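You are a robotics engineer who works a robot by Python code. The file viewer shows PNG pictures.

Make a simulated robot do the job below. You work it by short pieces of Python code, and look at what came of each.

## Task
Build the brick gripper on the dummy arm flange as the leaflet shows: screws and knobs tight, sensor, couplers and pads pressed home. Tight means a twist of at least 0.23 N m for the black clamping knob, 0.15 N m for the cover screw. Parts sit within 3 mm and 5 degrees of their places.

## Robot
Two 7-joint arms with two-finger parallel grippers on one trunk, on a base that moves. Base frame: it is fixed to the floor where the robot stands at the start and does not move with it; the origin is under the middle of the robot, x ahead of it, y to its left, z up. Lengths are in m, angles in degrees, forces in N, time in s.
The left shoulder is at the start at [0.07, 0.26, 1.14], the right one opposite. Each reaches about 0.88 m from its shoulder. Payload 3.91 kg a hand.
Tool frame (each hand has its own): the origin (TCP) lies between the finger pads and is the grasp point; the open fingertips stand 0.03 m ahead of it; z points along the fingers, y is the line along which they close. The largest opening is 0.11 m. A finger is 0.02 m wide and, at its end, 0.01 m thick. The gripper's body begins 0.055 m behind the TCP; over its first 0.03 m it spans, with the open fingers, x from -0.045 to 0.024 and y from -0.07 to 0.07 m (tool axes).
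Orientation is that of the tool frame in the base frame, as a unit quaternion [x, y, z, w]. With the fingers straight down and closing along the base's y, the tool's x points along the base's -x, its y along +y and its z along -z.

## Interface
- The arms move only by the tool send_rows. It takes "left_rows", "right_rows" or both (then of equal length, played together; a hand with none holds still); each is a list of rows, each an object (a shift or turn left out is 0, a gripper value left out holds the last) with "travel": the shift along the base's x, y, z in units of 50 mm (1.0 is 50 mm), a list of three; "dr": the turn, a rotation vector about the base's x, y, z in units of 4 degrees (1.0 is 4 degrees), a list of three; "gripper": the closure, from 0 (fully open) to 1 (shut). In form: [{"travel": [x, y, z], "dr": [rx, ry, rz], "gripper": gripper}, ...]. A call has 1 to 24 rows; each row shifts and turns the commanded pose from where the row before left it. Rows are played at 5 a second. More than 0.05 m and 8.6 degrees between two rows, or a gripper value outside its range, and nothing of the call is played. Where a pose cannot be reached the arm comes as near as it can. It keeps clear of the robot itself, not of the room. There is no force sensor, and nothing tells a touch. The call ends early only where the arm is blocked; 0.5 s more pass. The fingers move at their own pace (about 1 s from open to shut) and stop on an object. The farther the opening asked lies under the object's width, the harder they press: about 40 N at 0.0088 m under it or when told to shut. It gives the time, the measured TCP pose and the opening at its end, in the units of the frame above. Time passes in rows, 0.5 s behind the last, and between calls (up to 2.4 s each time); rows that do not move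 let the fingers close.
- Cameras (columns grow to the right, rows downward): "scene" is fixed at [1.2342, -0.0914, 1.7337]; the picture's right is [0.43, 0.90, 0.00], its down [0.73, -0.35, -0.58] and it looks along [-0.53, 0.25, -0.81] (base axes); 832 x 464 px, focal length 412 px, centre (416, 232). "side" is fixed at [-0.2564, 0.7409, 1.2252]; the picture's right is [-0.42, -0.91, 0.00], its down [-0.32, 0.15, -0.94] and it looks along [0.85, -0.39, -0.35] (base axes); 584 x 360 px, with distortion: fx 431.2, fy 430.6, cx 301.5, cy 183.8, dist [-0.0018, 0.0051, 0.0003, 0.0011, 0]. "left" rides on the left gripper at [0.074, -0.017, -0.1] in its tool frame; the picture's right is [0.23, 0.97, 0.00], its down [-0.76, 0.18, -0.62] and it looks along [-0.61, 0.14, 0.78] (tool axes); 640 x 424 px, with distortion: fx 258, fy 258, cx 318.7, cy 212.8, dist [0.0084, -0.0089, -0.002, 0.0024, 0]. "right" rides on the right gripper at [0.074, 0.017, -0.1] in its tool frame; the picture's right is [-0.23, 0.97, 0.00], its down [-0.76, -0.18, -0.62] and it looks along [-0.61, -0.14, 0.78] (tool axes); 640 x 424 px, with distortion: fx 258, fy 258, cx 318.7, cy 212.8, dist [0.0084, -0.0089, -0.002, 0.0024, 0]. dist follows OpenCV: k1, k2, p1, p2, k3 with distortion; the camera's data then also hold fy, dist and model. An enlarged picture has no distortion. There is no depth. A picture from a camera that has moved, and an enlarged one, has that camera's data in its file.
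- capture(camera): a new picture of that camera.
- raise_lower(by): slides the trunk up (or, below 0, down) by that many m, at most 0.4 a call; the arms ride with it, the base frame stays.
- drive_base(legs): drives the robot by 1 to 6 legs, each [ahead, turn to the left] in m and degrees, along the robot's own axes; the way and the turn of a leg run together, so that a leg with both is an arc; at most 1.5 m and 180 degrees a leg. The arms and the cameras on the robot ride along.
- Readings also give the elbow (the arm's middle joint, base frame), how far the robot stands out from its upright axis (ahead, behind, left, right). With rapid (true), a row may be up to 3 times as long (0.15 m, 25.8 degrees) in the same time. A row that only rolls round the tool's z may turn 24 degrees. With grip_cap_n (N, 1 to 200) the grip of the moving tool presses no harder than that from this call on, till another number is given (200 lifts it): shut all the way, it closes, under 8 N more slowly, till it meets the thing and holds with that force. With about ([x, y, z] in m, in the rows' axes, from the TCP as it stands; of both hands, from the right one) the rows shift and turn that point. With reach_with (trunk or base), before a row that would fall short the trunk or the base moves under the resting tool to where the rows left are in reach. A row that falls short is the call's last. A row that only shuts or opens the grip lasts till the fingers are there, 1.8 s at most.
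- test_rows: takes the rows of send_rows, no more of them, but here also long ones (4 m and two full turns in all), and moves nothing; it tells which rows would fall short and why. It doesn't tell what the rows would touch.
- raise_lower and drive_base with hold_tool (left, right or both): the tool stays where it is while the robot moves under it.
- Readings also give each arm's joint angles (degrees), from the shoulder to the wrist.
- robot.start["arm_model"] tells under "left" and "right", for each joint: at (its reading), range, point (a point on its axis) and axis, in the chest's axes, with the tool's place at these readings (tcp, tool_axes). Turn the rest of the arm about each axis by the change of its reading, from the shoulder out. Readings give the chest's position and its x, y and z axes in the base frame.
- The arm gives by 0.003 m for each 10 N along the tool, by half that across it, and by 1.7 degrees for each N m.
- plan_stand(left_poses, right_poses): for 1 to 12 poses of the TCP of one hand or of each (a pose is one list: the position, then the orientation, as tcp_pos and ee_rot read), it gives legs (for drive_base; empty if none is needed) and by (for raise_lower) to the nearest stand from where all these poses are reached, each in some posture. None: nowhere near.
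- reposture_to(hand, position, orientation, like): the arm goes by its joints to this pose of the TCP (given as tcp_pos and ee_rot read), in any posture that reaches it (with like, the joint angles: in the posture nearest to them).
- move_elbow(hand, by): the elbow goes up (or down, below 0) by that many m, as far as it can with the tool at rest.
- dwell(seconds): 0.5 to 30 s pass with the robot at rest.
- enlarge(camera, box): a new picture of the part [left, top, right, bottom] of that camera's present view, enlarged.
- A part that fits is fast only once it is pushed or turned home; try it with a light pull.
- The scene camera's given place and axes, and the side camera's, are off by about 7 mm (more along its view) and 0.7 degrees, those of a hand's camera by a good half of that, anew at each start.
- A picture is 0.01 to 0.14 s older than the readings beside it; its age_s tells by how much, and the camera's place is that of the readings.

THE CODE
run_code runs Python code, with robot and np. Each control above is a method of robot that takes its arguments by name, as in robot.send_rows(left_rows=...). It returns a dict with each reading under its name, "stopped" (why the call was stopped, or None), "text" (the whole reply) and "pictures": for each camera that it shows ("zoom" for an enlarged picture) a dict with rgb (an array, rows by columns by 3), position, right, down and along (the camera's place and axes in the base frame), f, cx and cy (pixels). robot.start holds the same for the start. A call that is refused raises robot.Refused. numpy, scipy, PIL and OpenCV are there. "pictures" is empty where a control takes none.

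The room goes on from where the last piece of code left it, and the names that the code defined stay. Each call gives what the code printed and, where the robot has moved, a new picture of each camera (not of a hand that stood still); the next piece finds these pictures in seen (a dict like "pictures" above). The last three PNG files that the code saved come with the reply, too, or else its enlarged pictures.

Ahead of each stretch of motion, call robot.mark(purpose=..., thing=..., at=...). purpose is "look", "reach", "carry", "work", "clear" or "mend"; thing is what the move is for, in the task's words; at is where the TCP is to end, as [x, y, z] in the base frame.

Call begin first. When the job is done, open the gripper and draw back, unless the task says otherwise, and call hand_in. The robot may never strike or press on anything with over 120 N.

Request:
begin()

```text
The code runs in /workdir/runs/start0.
time_s: 0.0
left_tcp_pos: [0.3883, 0.5013, 1.0933]
left_ee_rot: [0.0, 1.0, -0.001, 0.0]
left_finger_gap: 0.1102
left_joint angles: [-9.2, 132.7, 10.0, 112.8, -68.7, 37.2, 127.5]
left_elbow: [0.1411, 0.5353, 1.3889]
right_tcp_pos: [0.3133, 0.0397, 1.1875]
right_ee_rot: [0.001, 1.0, 0.0, 0.001]
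right_finger_gap: 0.1099
right_joint angles: [141.7, -1.8, -83.7, 104.1, -76.4, 50.5, -154.6]
right_elbow: [0.3016, -0.2178, 1.4384]
trunk travel left (down, up): [-0.65, 0.29]
robot x, y, heading: [-0.0026, 0.0012, 0.2]
stands out: [0.442, 0.284, 0.617, 0.323]
chest position: [-0.0001, -0.0001, 1.1401]
chest axes: [[1.0, 0.0, -0.0001], [0.0, 1.0, -0.0002], [0.0001, 0.0002, 1.0]]
at 0 s; pictures: scene, right, left, side
```

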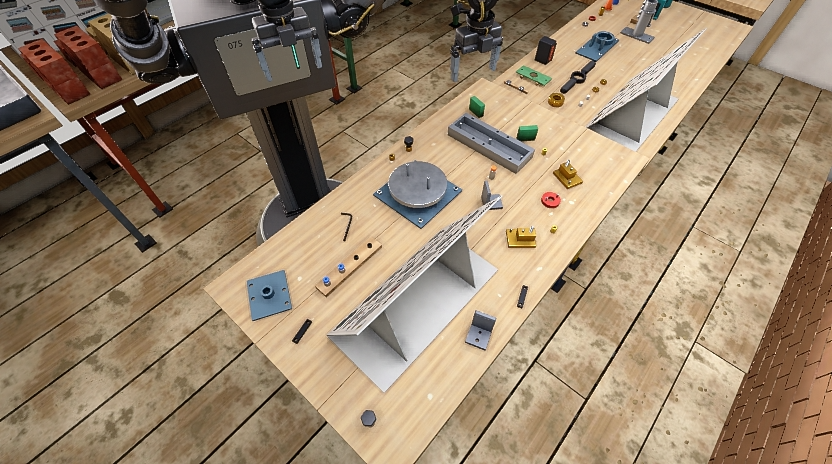

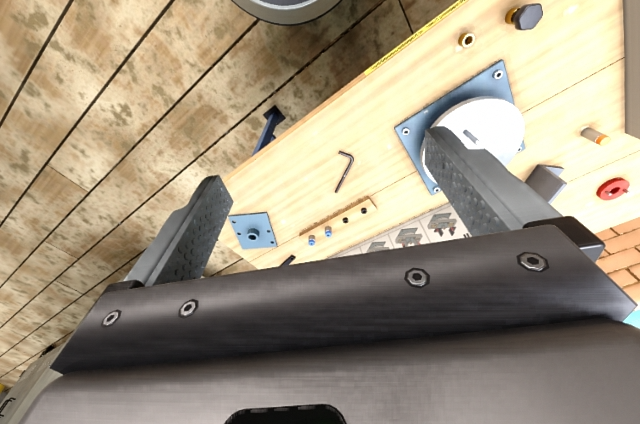

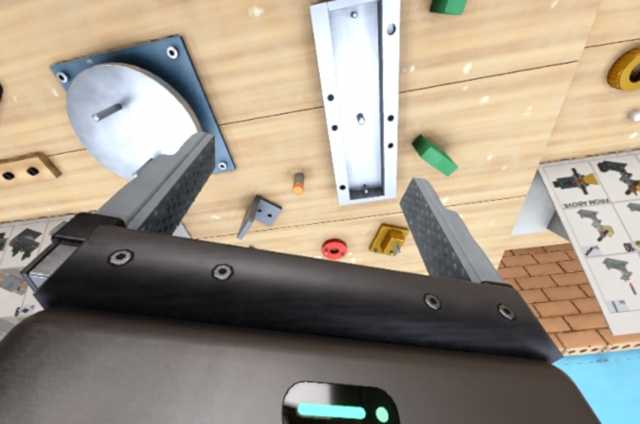

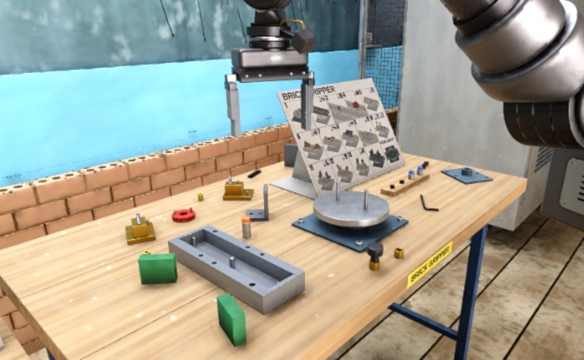

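```python
import json
from PIL import Image
print({k:(v if k not in('pictures','text') else None) for k,v in robot.start.items()})
def save(p,name):
    Image.fromarray(p['rgb']).save(name)
r=robot.enlarge(camera='side',box=[270,70,410,205]); z=r['pictures']['zoom']; print(z['rgb'].shape,{k:v for k,v in z.items() if k!='rgb'}); save(z,'a.png')
r=robot.enlarge(camera='side',box=[110,160,310,350]); save(r['pictures']['zoom'],'b.png')
r=robot.enlarge(camera='side',box=[290,140,500,280]); save(r['pictures']['zoom'],'c.png')
```

```text
{'stopped': None, 'text': None, 'time_s': 0.0, 'left_tcp_pos': [0.3883, 0.5013, 1.0933], 'left_ee_rot': [0.0, 1.0, -0.001, 0.0], 'left_finger_gap': 0.1102, 'left_joint angles': [-9.2, 132.7, 10.0, 112.8, -68.7, 37.2, 127.5], 'left_elbow': [0.1411, 0.5353, 1.3889], 'right_tcp_pos': [0.3133, 0.0397, 1.1875], 'right_ee_rot': [0.001, 1.0, 0.0, 0.001], 'right_finger_gap': 0.1099, 'right_joint angles': [141.7, -1.8, -83.7, 104.1, -76.4, 50.5, -154.6], 'right_elbow': [0.3016, -0.2178, 1.4384], 'trunk travel left (down, up)': [-0.65, 0.29], 'robot x, y, heading': [-0.0026, 0.0012, 0.2], 'stands out': [0.442, 0.284, 0.617, 0.323], 'chest position': [-0.0001, -0.0001, 1.1401], 'chest axes': [[1.0, 0.0, -0.0001], [0.0, 1.0, -0.0002], [0.0001, 0.0002, 1.0]], 'pictures': None, 'arm_model': {'left': {'at': [-9.18, 132.71, 9.97, 112.82, -68.73, 37.23, 127.49], 'range': [[-66.0, 170.0], [-23.0, 147.0], [-147.0, 147.0], [2.0, 144.0], [-84.0, 84.0], [-115.0, 115.0], [-172.0, 172.0]], 'point': [[0.0699, 0.1875, 0.0001], [0.0699, 0.2599, 0.0001], [0.0821, 0.3433, 0.0762], [0.1415, 0.5342, 0.2526], [0.3592, 0.4626, 0.2044], [0.3877, 0.4998, 0.1426], [0.3877, 0.4998, 0.0876]], 'axis': [[0.0, -1.0, -0.0002], [0.9872, 0.0, -0.1594], [-0.1081, -0.7346, -0.6698], [0.0555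, 0.6682, -0.7419], [-0.4846, -0.6316, -0.6051], [-0.7934, 0.6088, 0.0], [-0.0001, -0.0002, 1.0]], 'slides': [False, False, False, False, False, False, False], 'tcp': [0.3877, 0.4998, -0.0474], 'tool_axes': [[-1.0, 0.0001, -0.0001], [0.0001, 1.0, 0.0002], [0.0001, 0.0002, -1.0]]}, 'right': {'at': [141.71, -1.82, -83.73, 104.07, -76.43, 50.47, -154.59], 'range': [[-66.0, 170.0], [-23.0, 147.0], [-147.0, 147.0], [2.0, 144.0], [-84.0, 84.0], [-115.0, 115.0], [-172.0, 172.0]], 'point': [[0.0699, -0.1881, 0.0], [0.0699, -0.2604, 0.0], [0.1402, -0.2568, 0.0891], [0.3009, -0.2177, 0.2982], [0.2601, 0.0126, 0.2876], [0.3141, 0.0383, 0.2383], [0.3142, 0.0383, 0.1833]], 'axis': [[0.0, -1.0, -0.0002], [0.7849, 0.0001, -0.6196], [0.6192, 0.0316, 0.7846], [-0.7781, -0.1094, 0.6186], [0.5751, 0.2722, 0.7715], [-0.4282, 0.9037, 0.0003], [0.0001, 0.0004, -1.0]], 'slides': [False, False, False, False, False, False, False], 'tcp': [0.3142, 0.0384, 0.0483], 'tool_axes': [[-1.0, 0.0009, -0.0001], [0.0009, 1.0, 0.0004], [0.0001, 0.0004, -1.0]]}}}
(359, 584, 3) {'position': array([-0.2564,  0.7409,  1.2252]), 'right': array([-0.4204, -0.9073,  0.    ]), 'down': array([-0.3162,  0.1465, -0.9373]), 'along': array([ 0.8505, -0.394 , -0.3485]), 'f': 1145.6, 'cx': 189.7, 'cy': 302.9, 'age_s': 0.094}
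at 0 s; pictures: a.png, b.png, c.png
```

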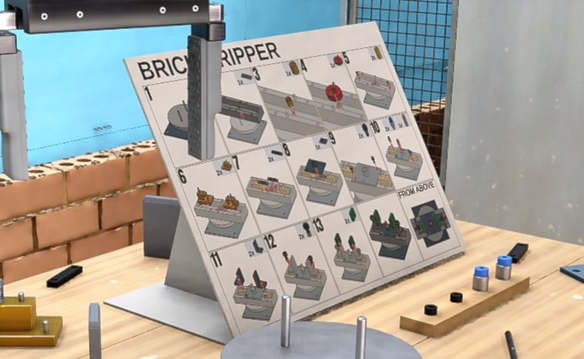

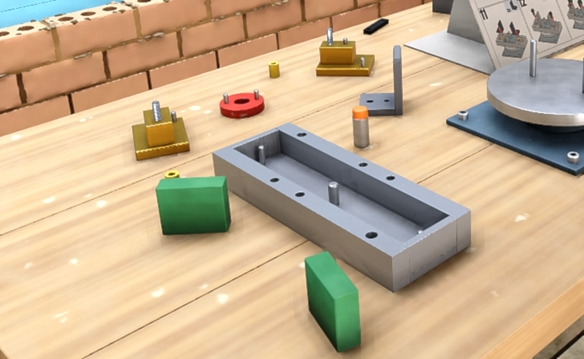

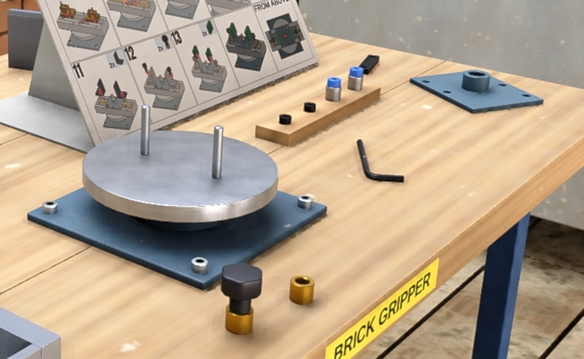

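```python
def zoom(cam,box,name=None,up=1):
    r=robot.enlarge(camera=cam,box=box); z=r['pictures']['zoom']
    if name:
        im=Image.fromarray(z['rgb'])
        if up!=1: im=im.resize((int(im.width*up),int(im.height*up)),Image.LANCZOS)
        im.save(name)
    return z
zoom('side',[278,90,358,140],'a.png',2)
zoom('side',[318,85,398,135],'b.png',2)
zoom('side',[295,120,375,170],'c.png',2)
```

```text
at 0 s; pictures: a.png, b.png, c.png
```

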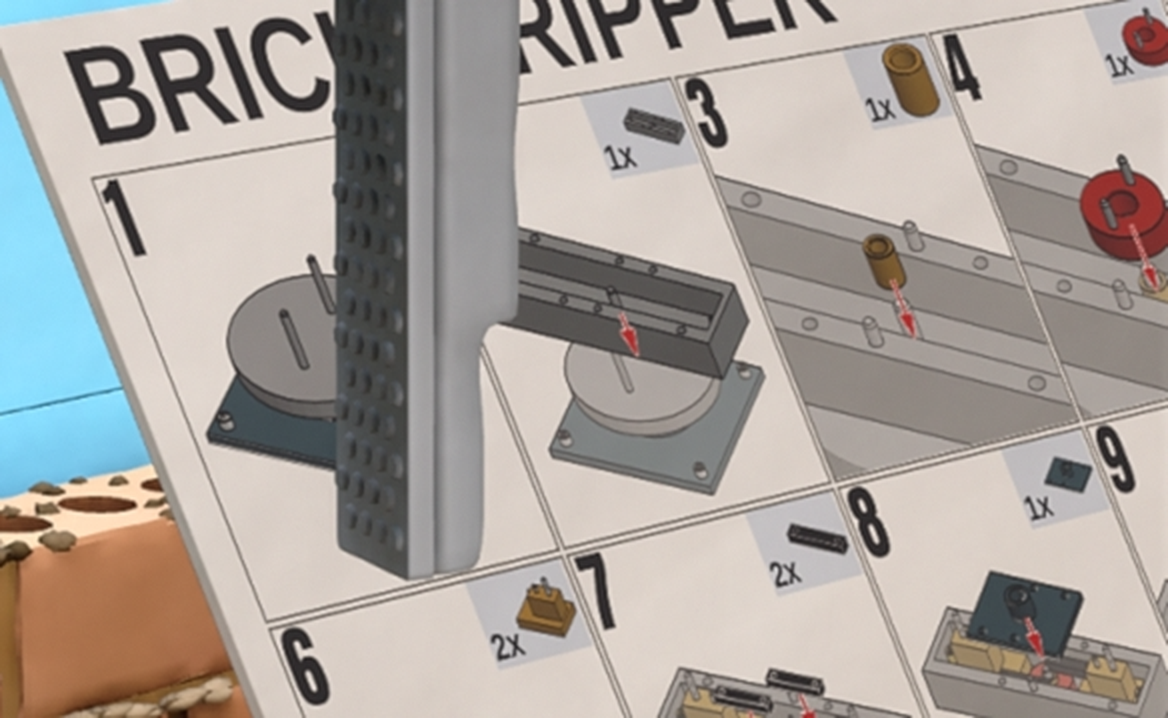

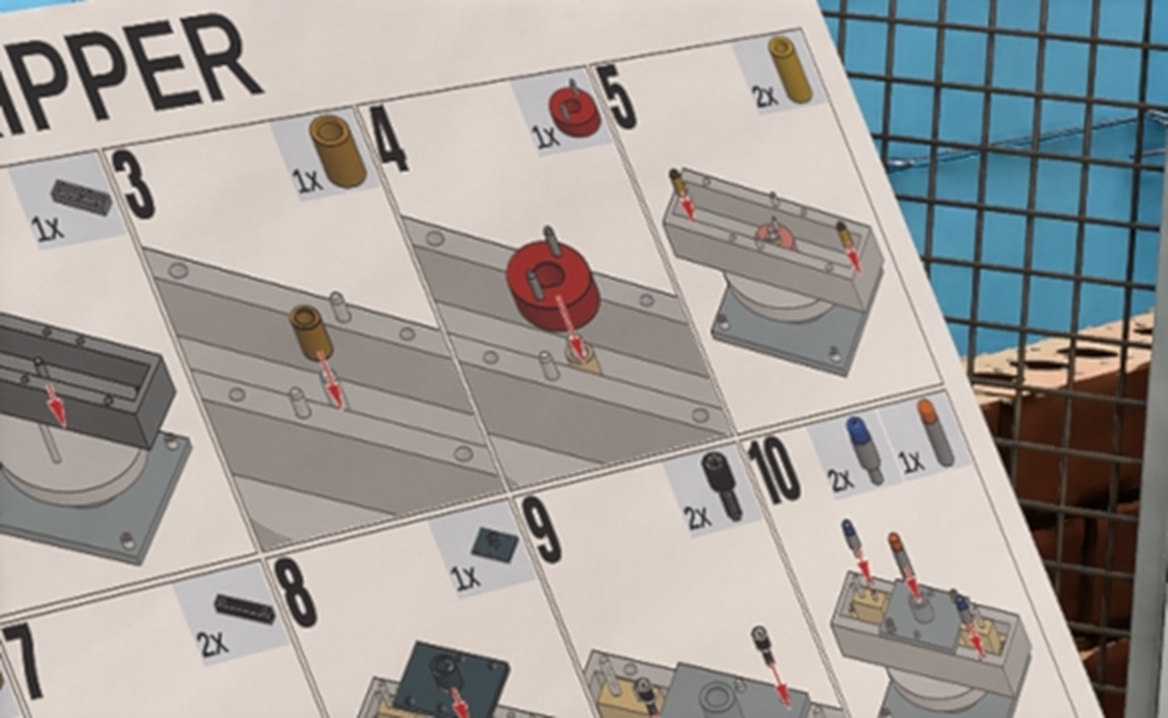

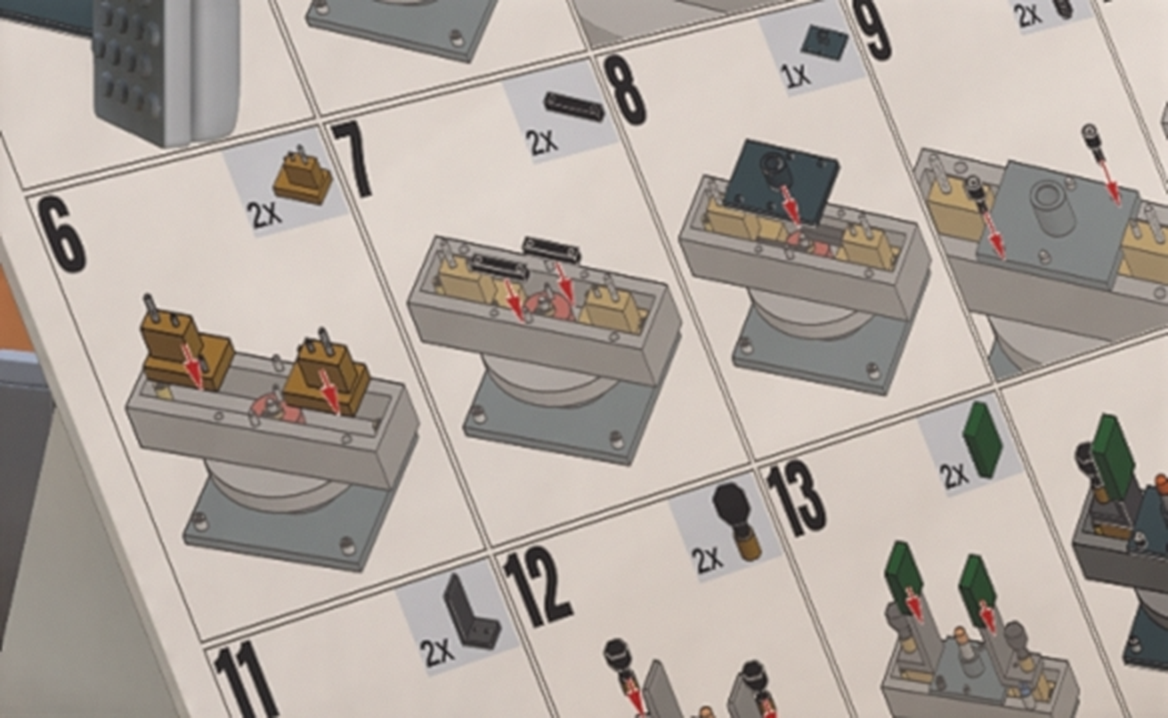

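```python
zoom('side',[308,150,372,200],'a.png',2)
zoom('side',[348,135,412,185],'b.png',2)
zoom('side',[345,108,405,152],'c.png',2)
```

```text
at 0 s; pictures: a.png, b.png, c.png
```

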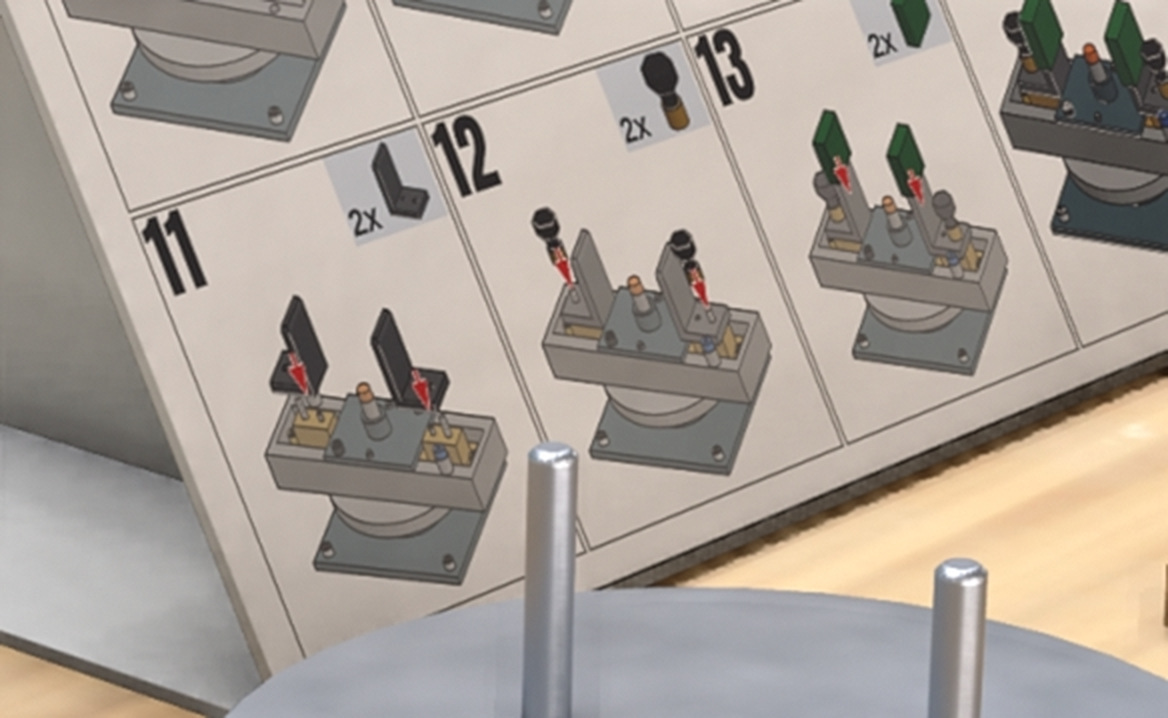

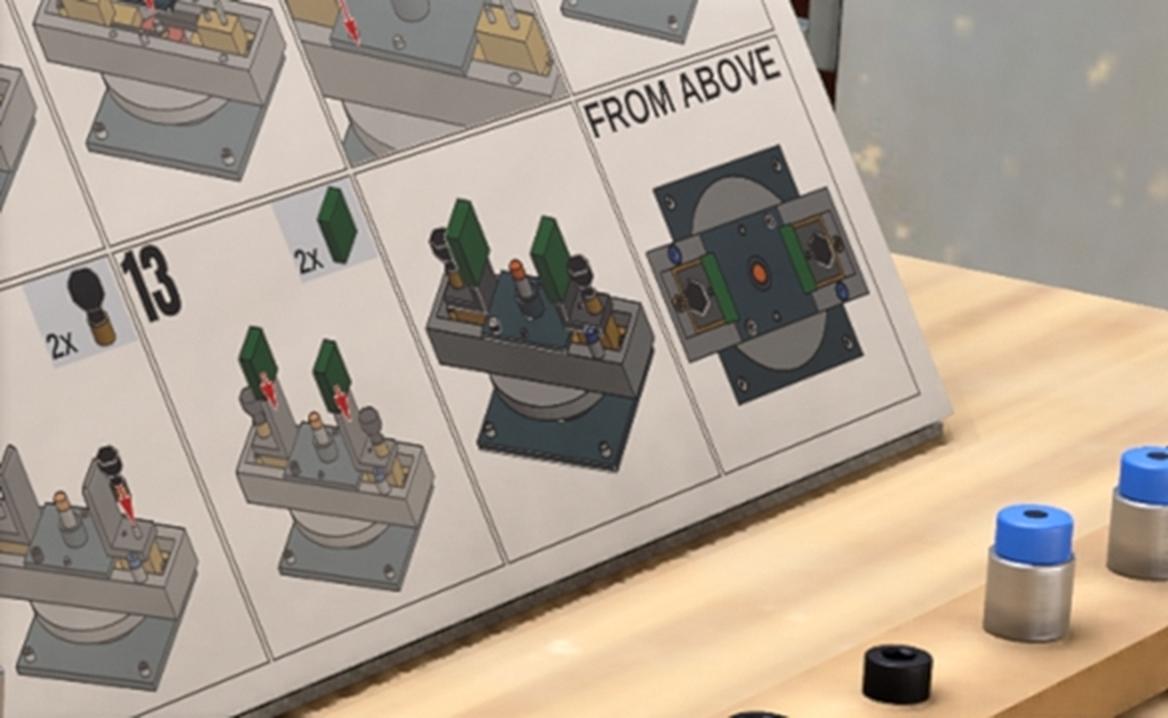

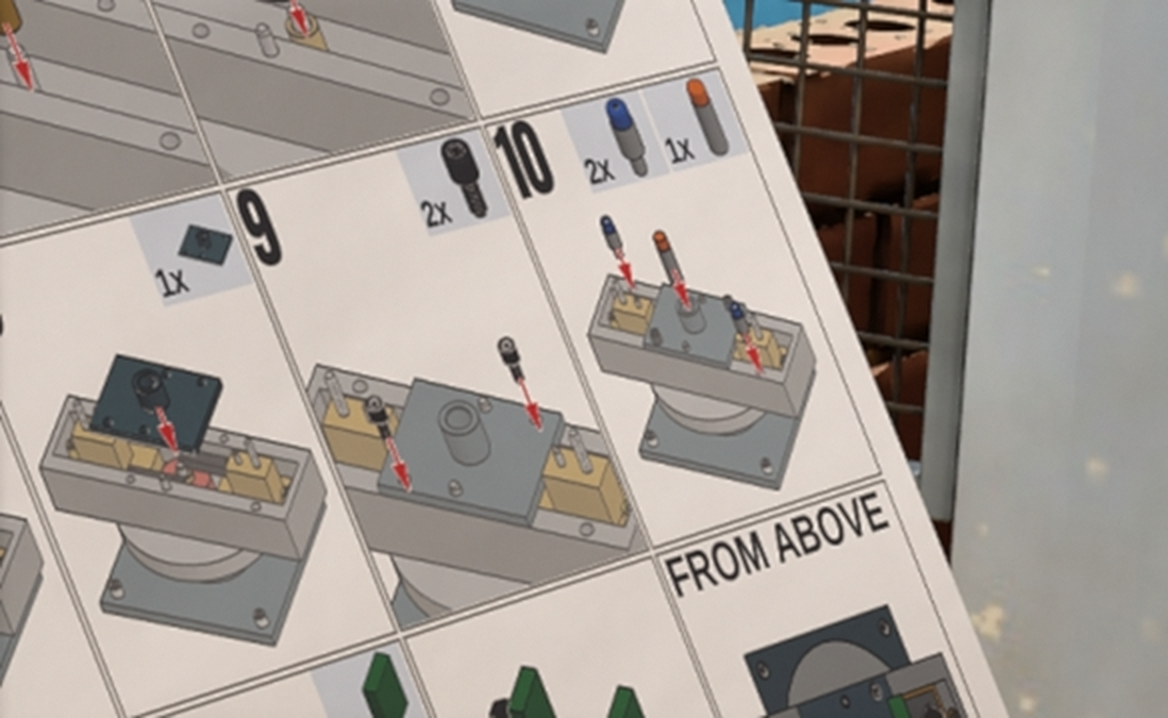

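```python
zoom('scene',[430,85,600,200],'a.png',1.5)
zoom('scene',[360,125,530,240],'b.png',1.5)
zoom('scene',[230,200,400,350],'c.png',1.5)
```

```text
at 0 s; pictures: a.png, b.png, c.png
```

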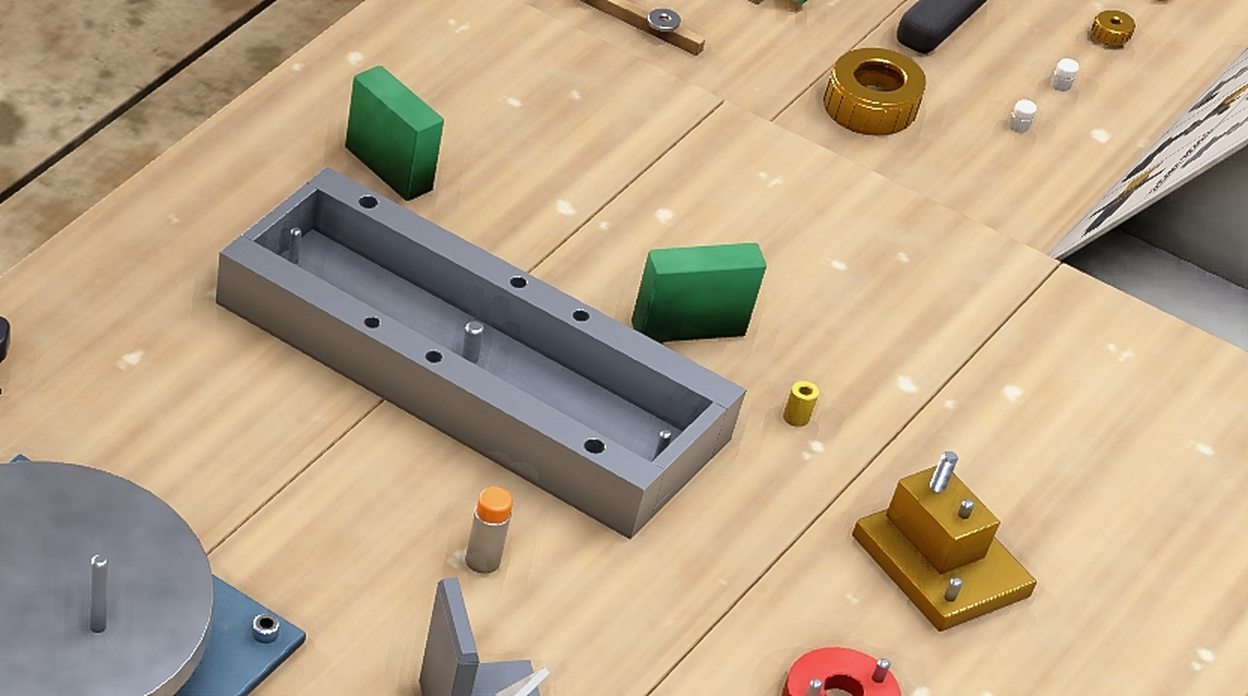

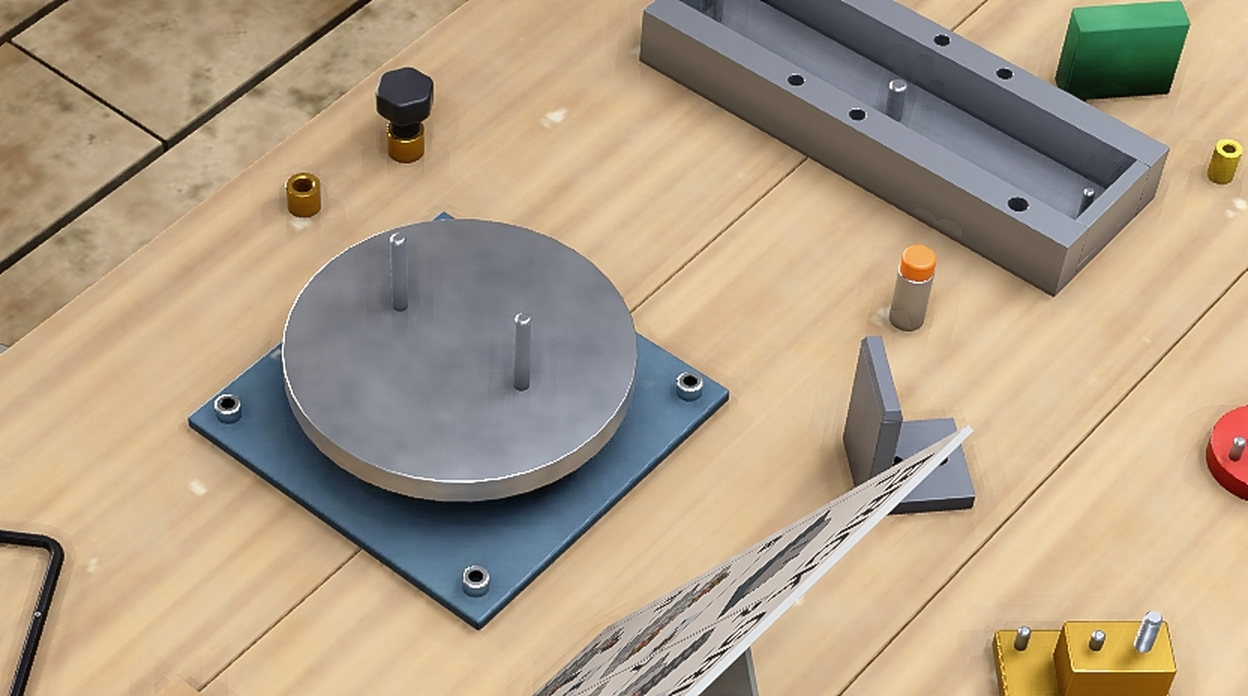

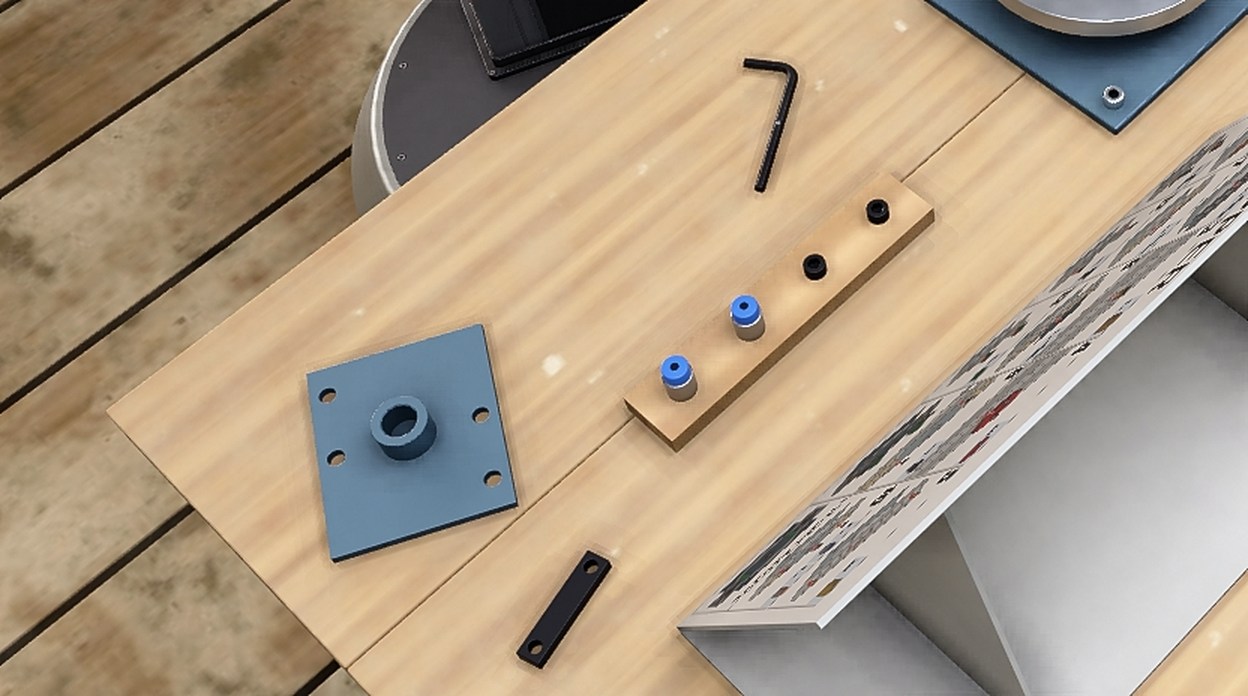

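```python
zoom('scene',[460,150,620,260],'a.png',1.5)
zoom('scene',[340,270,560,440],'b.png',1.5)
zoom('scene',[490,0,720,150],'c.png',1.5)
```

```text
at 0 s; pictures: a.png, b.png, c.png
```

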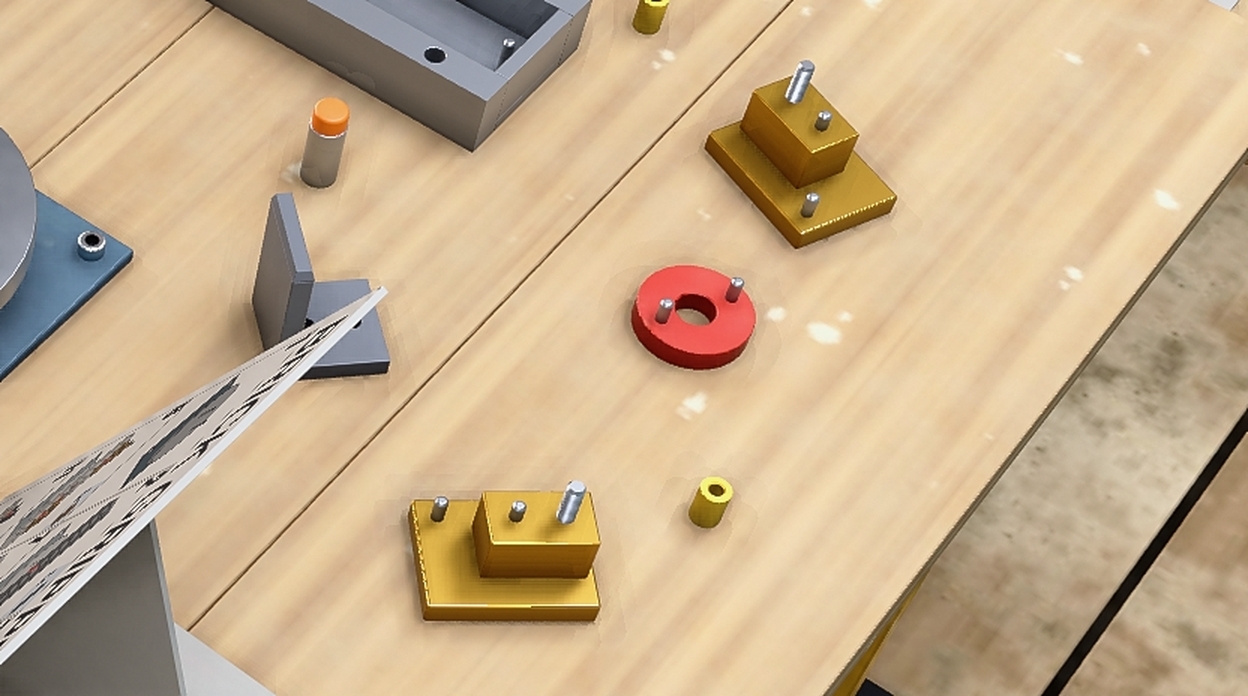

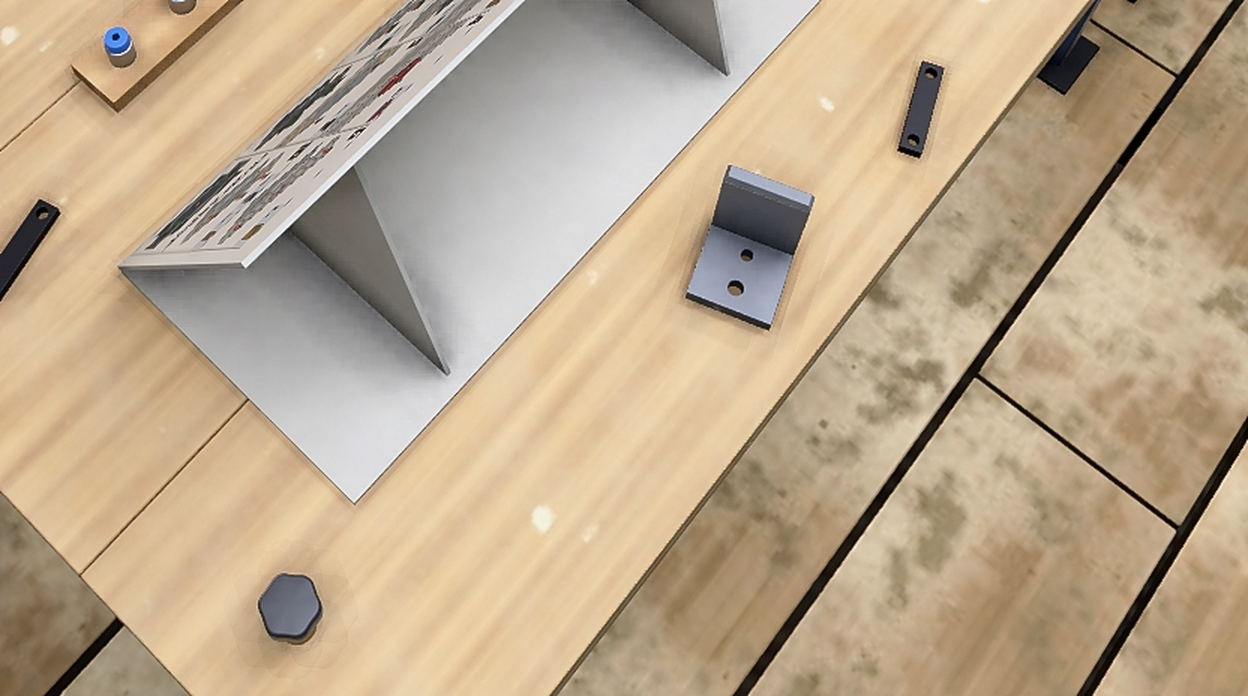

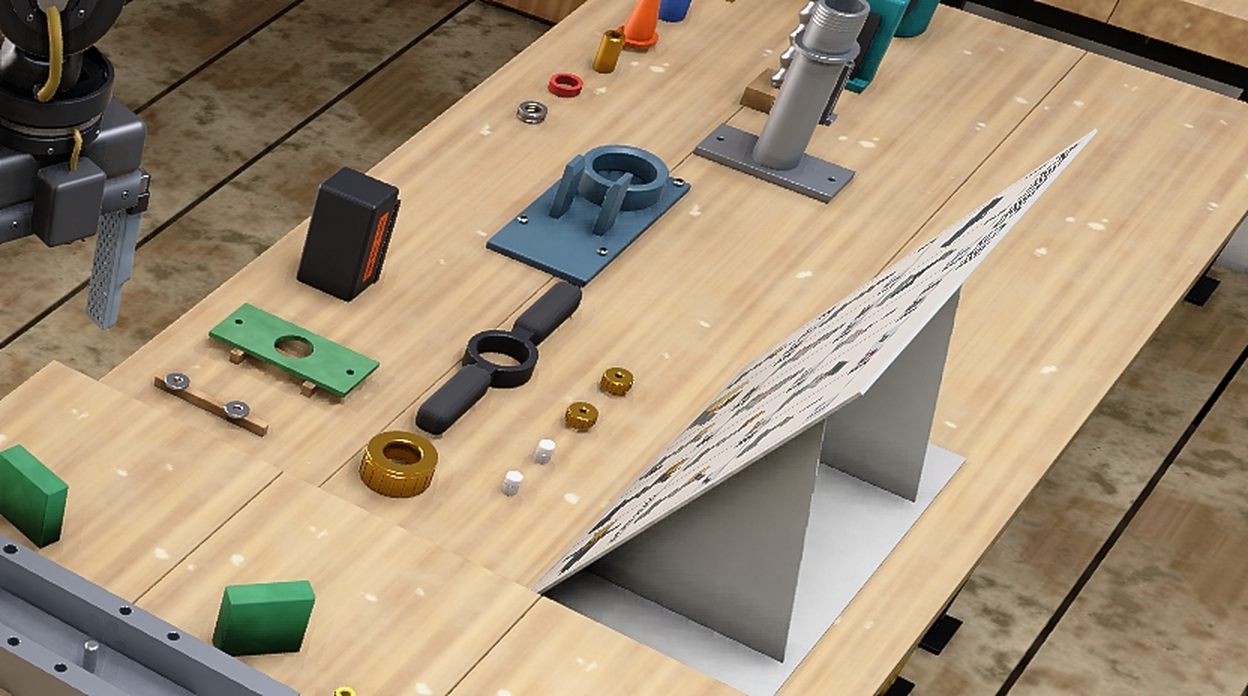

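```python
import cv2, os
from scipy.spatial.transform import Rotation as Rot
from scipy.optimize import least_squares
np.set_printoptions(precision=4,suppress=True,linewidth=160)
for c in ['scene','side','left','right']:
    p=robot.start['pictures'][c]; print(c,{k:v for k,v in p.items() if k!='rgb'})
print(os.getcwd(),os.listdir('.'))
zoom('left',[260,0,480,220],'a.png',2)
zoom('left',[40,20,260,220],'b.png',2)
zoom('left',[220,150,440,290],'c.png',2)
```

```text
scene {'position': array([ 1.2342, -0.0914,  1.7337]), 'right': array([0.4256, 0.9049, 0.    ]), 'down': array([ 0.7348, -0.3456, -0.5836]), 'along': array([-0.5281,  0.2484, -0.812 ]), 'f': 412.5, 'cx': 416.0, 'cy': 232.0, 'age_s': 0.061}
side {'position': array([-0.2564,  0.7409,  1.2252]), 'right': array([-0.4204, -0.9073,  0.    ]), 'down': array([-0.3162,  0.1465, -0.9373]), 'along': array([ 0.8505, -0.394 , -0.3485]), 'f': 431.2, 'cx': 301.5, 'cy': 183.8, 'fy': 430.6, 'dist': array([-0.0018,  0.0051,  0.0003,  0.0011,  0.    ]), 'model': 'radial', 'age_s': 0.094}
left {'position': array([0.3134, 0.484 , 1.1928]), 'right': array([-0.2262,  0.9741,  0.0008]), 'down': array([0.7614, 0.1763, 0.6239]), 'along': array([ 0.6075,  0.1417, -0.7816]), 'f': 258.0, 'cx': 318.7, 'cy': 212.8, 'fy': 258.0, 'dist': array([ 0.0084, -0.0089, -0.002 ,  0.0024,  0.    ]), 'model': 'radial', 'age_s': 0.024}
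right {'position': array([0.2417, 0.0553, 1.2888]), 'right': array([0.2258, 0.9741, 0.0011]), 'down': array([ 0.7616, -0.1772,  0.6233]), 'along': array([ 0.6074, -0.1399, -0.7819]), 'f': 258.0, 'cx': 318.7, 'cy': 212.8, 'fy': 258.0, 'dist': array([ 0.0084, -0.0089, -0.002 ,  0.0024,  0.    ]), 'model': 'radial', 'age_s': 0.051}
/workdir/runs/start0 ['now.json', '.link', '.new', 'a.png', '.mark', 'c.png', '.shown', 'printed.txt', 'pics', 'b.png']
at 0 s; pictures: a.png, b.png, c.png
```

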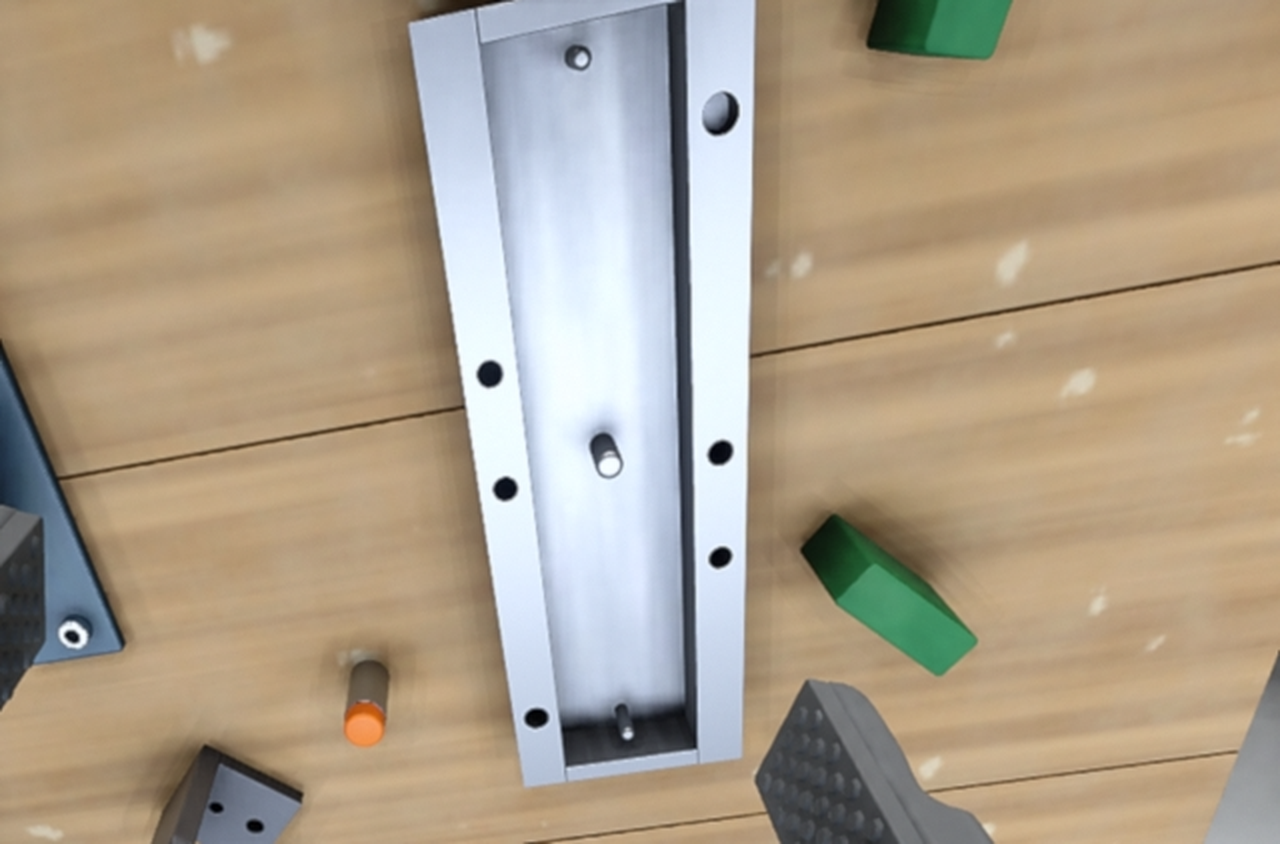

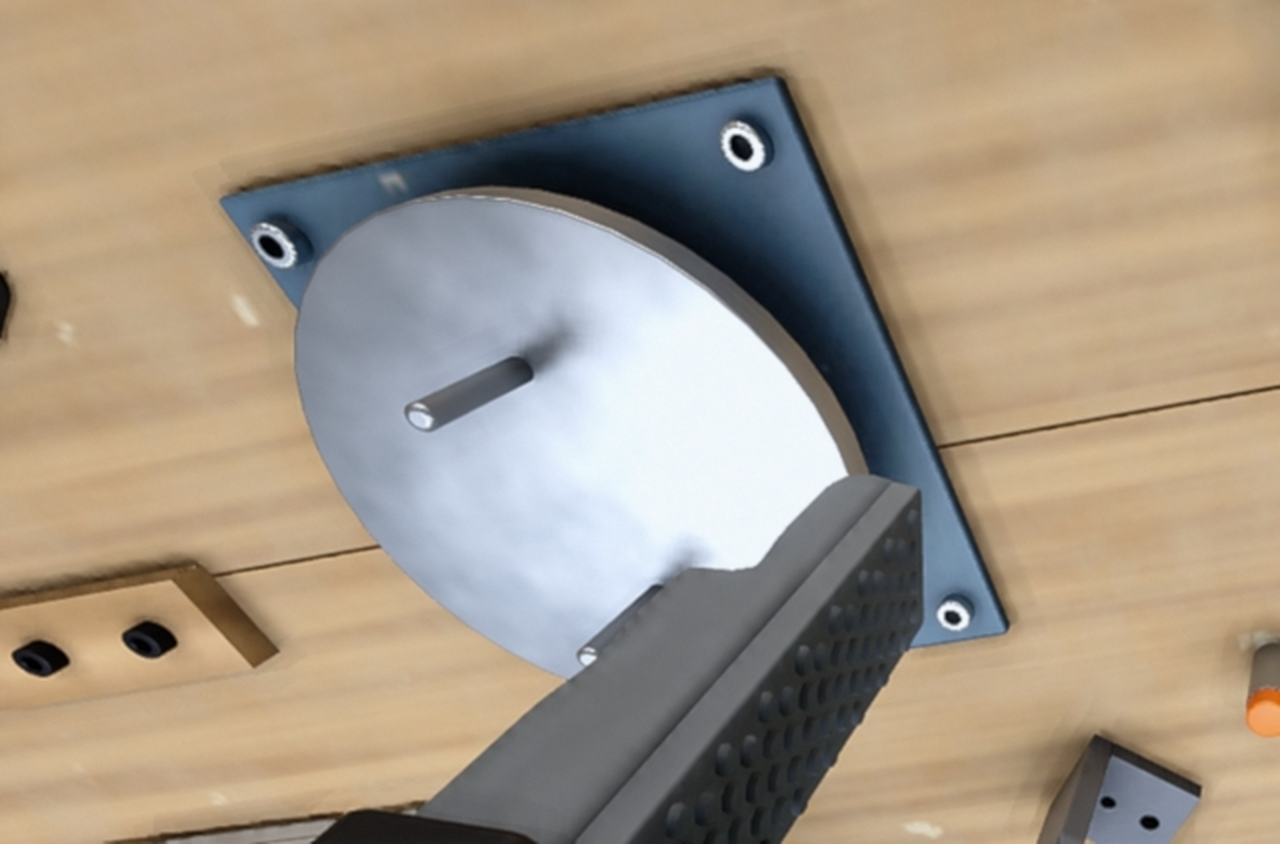

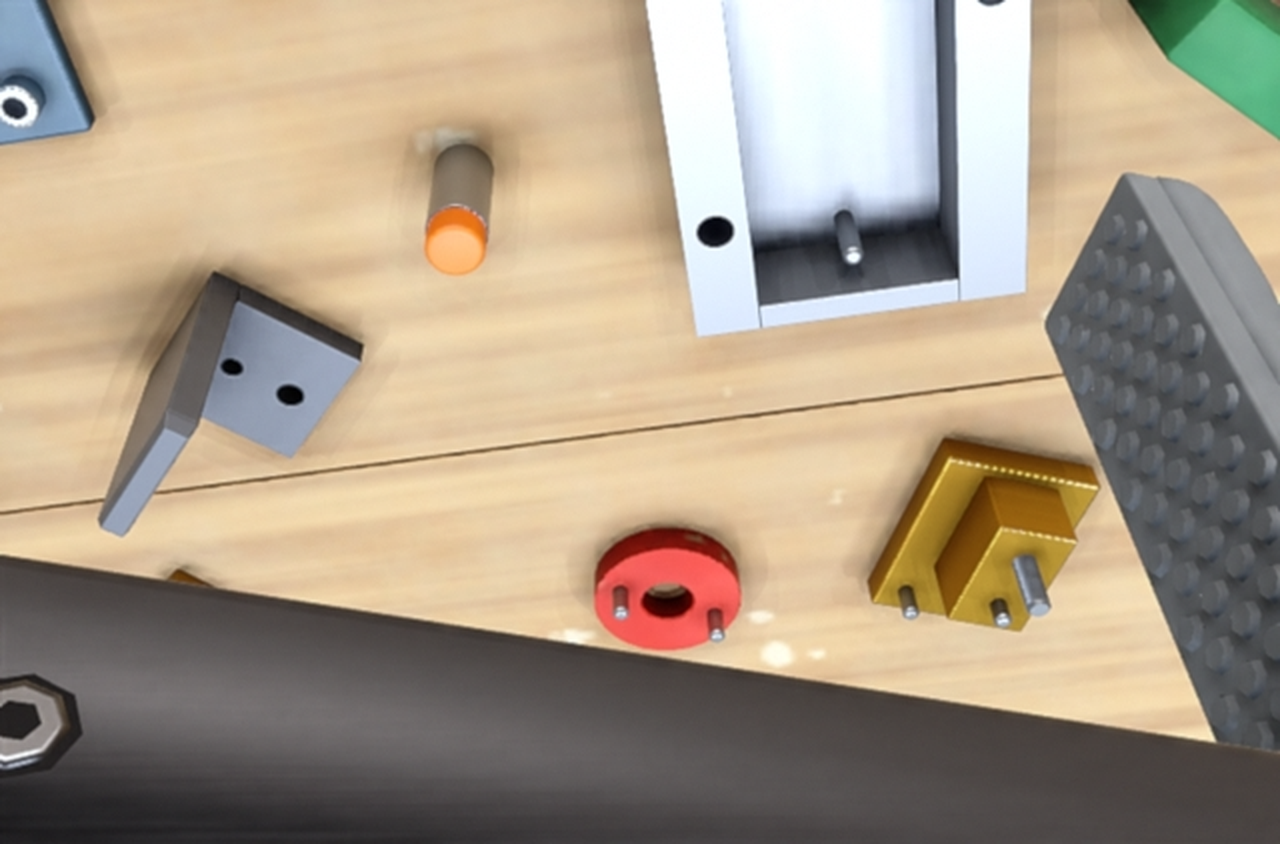

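```python
CORR={c:np.zeros(6) for c in ['scene','side','left','right']}
VIEWS={}
def mkview(cam,p):
    R=np.array([p['right'],p['down'],p['along']],float); U,_,Vt=np.linalg.svd(R); R=U@Vt
    return dict(cam=cam,rgb=p['rgb'],C=np.array(p['position'],float),R=R,f=p['f'],fy=p.get('fy',p['f']),cx=p['cx'],cy=p['cy'],dist=p.get('dist',None))
def zv(cam,box,key=None):
    v=mkview(cam,robot.enlarge(camera=cam,box=[float(b) for b in box])['pictures']['zoom'])
    if key: VIEWS[key]=v
    return v
def pose(v,corr=None):
    c=CORR[v['cam']] if corr is None else corr
    C=v['C']+v['R'].T@c[:3]; R=Rot.from_rotvec(c[3:]).as_matrix()@v['R']
    if 'dC' in v: C=C+v['dC']
    return C,R
def proj(v,P,corr=None):
    C,R=pose(v,corr); P=np.asarray(P,float); q=(P-C)@R.T
    x=q[...,0]/q[...,2]; y=q[...,1]/q[...,2]
    if v['dist'] is not None:
        k1,k2,p1,p2,k3=v['dist']; r2=x*x+y*y; s=1+k1*r2+k2*r2*r2
        x,y=x*s+2*p1*x*y+p2*(r2+2*x*x), y*s+p1*(r2+2*y*y)+2*p2*x*y
    return np.stack([v['f']*x+v['cx'],v['fy']*y+v['cy']],-1)
def ray(v,uv):
    C,R=pose(v); x=(uv[0]-v['cx'])/v['f']; y=(uv[1]-v['cy'])/v['fy']
    if v['dist'] is not None:
        x,y=cv2.undistortPoints(np.array([[[x,y]]]),np.eye(3),np.array(v['dist']))[0,0]
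    d=R.T@np.array([x,y,1.]); return C,d/np.linalg.norm(d)
def onz(v,uv,z):
    C,d=ray(v,uv); return C+d*(z-C[2])/d[2]
def tri(obs):
    A=np.zeros((3,3)); b=np.zeros(3); rs=[ray(v,uv) for v,uv in obs]
    for C,d in rs: M=np.eye(3)-np.outer(d,d); A+=M; b+=M@C
    P=np.linalg.solve(A,b); return P,[round(float(np.linalg.norm(np.cross(P-C,d)))*1000,2) for C,d in rs]
sA=zv('scene',[430,85,600,200],'sA'); sB=zv('scene',[360,125,530,240],'sB'); sC=zv('scene',[230,200,400,350],'sC'); sD=zv('scene',[460,150,620,260],'sD'); sE=zv('scene',[340,270,560,440],'sE')
lA=zv('left',[260,0,480,220],'lA'); lB=zv('left',[40,20,260,220],'lB'); lC=zv('left',[220,150,440,290],'lC')
dB=zv('side',[110,160,310,350],'dB'); dC=zv('side',[290,140,500,280],'dC')
def o(v,x,y,up): return (v,(x/up,y/up))
OBS={
'big1':[o(sA,368,202,1.5),o(lA,720,112,2),o(dB,371,235,1)],
'h2':[o(sA,518,282,1.5),o(lA,720,452,2),o(dB,299,194,1)],
'h3':[o(sA,581,315,1.5),o(lA,720,557,2),o(dB,274,180,1)],
'h4':[o(sA,372,322,1.5),o(lA,490,373,2),o(dB,390,178,1)],
'h5':[o(sA,433,356,1.5),o(lA,505,489,2),o(dB,363,165,1)],
'big6':[o(sA,594,446,1.5),o(lA,537,718,2),o(dB,301,134,1)],
'cpin':[o(sA,474,327,1.5),o(lA,609,465,2),o(dB,334,184,1)],
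'sensor':[o(sA,495,500,1.5),o(lA,364,727,2),o(dB,360,108,1)],
'fp1':[o(sB,398,238,1.5),o(lB,420,417,2),o(dC,218,127,1)],
'fp2':[o(sB,523,318,1.5),o(lB,588,658,2),o(dC,145,106,1)],
'bolt1':[o(sB,227,403,1.5),o(lB,274,245,2),o(dC,304,198,1)],
'bolt3':[o(sB,689,381,1.5),o(lB,953,616,2),o(dC,50,204,1)],
'scr1':[o(sC,878,208,1.5),o(lB,143,641,2),o(dC,285,116,1)],
'scr2':[o(sC,814,263,1.5),o(lB,34,661,2),o(dC,309,104,1)],
'studA':[o(sA,948,456,1.5),o(lC,1038,606,2),o(dB,156,102,1)],
'hb1':[o(sA,631,538,1.5)],
}
for k,ob in OBS.items():
    if len(ob)>1: print(k,*tri(ob))
```

```text
big1 [0.311  0.5626 0.8351] [9.16, 6.66, 2.84]
h2 [0.4025 0.6015 0.8361] [8.2, 6.5, 2.92]
h3 [0.4389 0.6171 0.8363] [7.38, 6.54, 2.82]
h4 [0.3962 0.5154 0.8348] [8.36, 6.56, 2.28]
h5 [0.4327 0.5308 0.835 ] [8.05, 6.91, 2.39]
big6 [0.5242 0.57   0.836 ] [7.07, 6.49, 2.34]
cpin [0.4175 0.5655 0.83  ] [7.79, 7.11, 2.03]
sensor [0.5414 0.4989 0.844 ] [6.71, 5.86, 1.24]
fp1 [0.4672 0.2505 0.8918] [7.01, 4.68, 2.36]
fp2 [0.5378 0.2811 0.8924] [6.74, 4.78, 2.18]
bolt1 [0.4603 0.1599 0.8114] [6.66, 4.47, 2.27]
bolt3 [0.5436 0.3718 0.8131] [6.97, 6.24, 1.45]
scr1 [0.6273 0.0617 0.8175] [4.16, 3.53, 0.79]
scr2 [0.6472 0.0154 0.8176] [4.4, 3.44, 1.24]
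studA [0.6221 0.7047 0.86  ] [4.76, 6.14, 3.12]
at 0 s; pictures: 027_zoom.png, 028_zoom.png, 029_zoom.png
```

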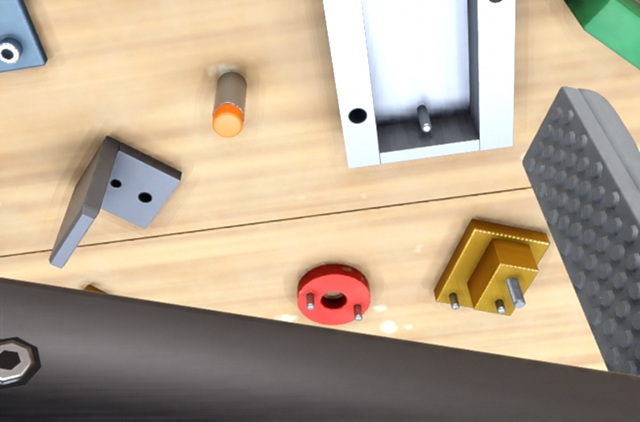

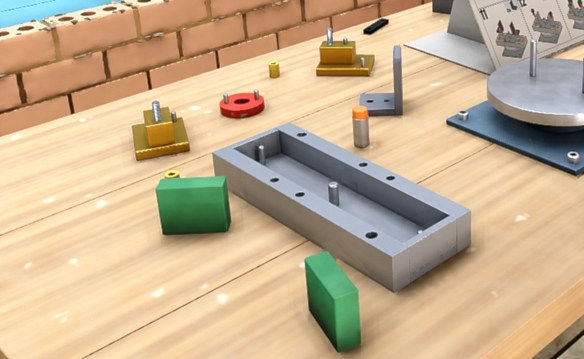

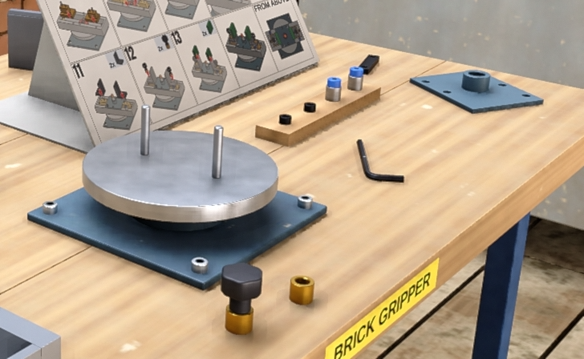

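```python
SIZE={'scene':(832,464),'side':(584,360),'left':(640,424),'right':(640,424)}
FULL={c:mkview(c,robot.start['pictures'][c]) for c in SIZE}
def refresh(cams=('left','right')):
    for c in cams: FULL[c]=mkview(c,robot.capture(camera=c)['pictures'][c])
def zat(cam,P,half,key=None,minmag=None):
    """zoom round a 3D point; half = half height of the field in m"""
    v=FULL[cam]; uv=proj(v,P); C,R=pose(v); d=(np.array(P)-C)@R[2]
    W,H=SIZE[cam]; h=max(half*v['f']/d,H/12); w=h*W/H
    h=min(h,H/2); w=min(w,W/2)
    x=np.clip(uv[0],w,W-w); y=np.clip(uv[1],h,H-h)
    return zv(cam,[x-w,y-h,x+w,y+h],key)
def show(v,name,up=1.5,pts=None,lines=None,crop=None,grid=0):
    im=Image.fromarray(v['rgb']); x0=y0=0
    if crop is not None: x0,y0=int(crop[0]),int(crop[1]); im=im.crop([int(c) for c in crop])
    a=np.ascontiguousarray(np.array(im.resize((int(im.width*up),int(im.height*up)),Image.BICUBIC)))
    T=lambda uv:np.round(((np.asarray(uv)-[x0,y0])*up-0.5)*16).astype(np.int32)
    if lines is not None:
        for L in lines: cv2.polylines(a,[T(proj(v,L))],False,(255,0,255),1,cv2.LINE_AA,4)
    if pts is not None:
        for P in pts: cv2.circle(a,tuple(int(t) for t in T(proj(v,P))),40,(255,0,0),1,cv2.LINE_AA,4)
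    if name: Image.fromarray(a).save(name)
    return a
def sheet(arrs,name,cols=2):
    h=max(a.shape[0] for a in arrs); w=max(a.shape[1] for a in arrs); n=len(arrs); rows=(n+cols-1)//cols
    S=np.zeros((rows*h,cols*w,3),np.uint8)
    for i,a in enumerate(arrs): S[(i//cols)*h:(i//cols)*h+a.shape[0],(i%cols)*w:(i%cols)*w+a.shape[1]]=a
    Image.fromarray(S).save(name)
rA=zv('right',[390,0,630,200],'rA'); show(rA,'a.png',2)
rB=zv('right',[215,135,395,270],'rB'); show(rB,'b.png',2)
LT=np.array([0.3883,0.5013,1.0933]); RT=np.array([0.3133,0.0397,1.1875])
a1=zat('scene',LT,0.07,'sLT'); a2=zat('side',LT,0.07,'dLT'); a3=zat('scene',RT,0.07,'sRT')
sheet([show(a1,None,1),show(a2,None,1.25),show(a3,None,1)],'c.png')
```

```text
at 0 s; pictures: a.png, b.png, c.png
```

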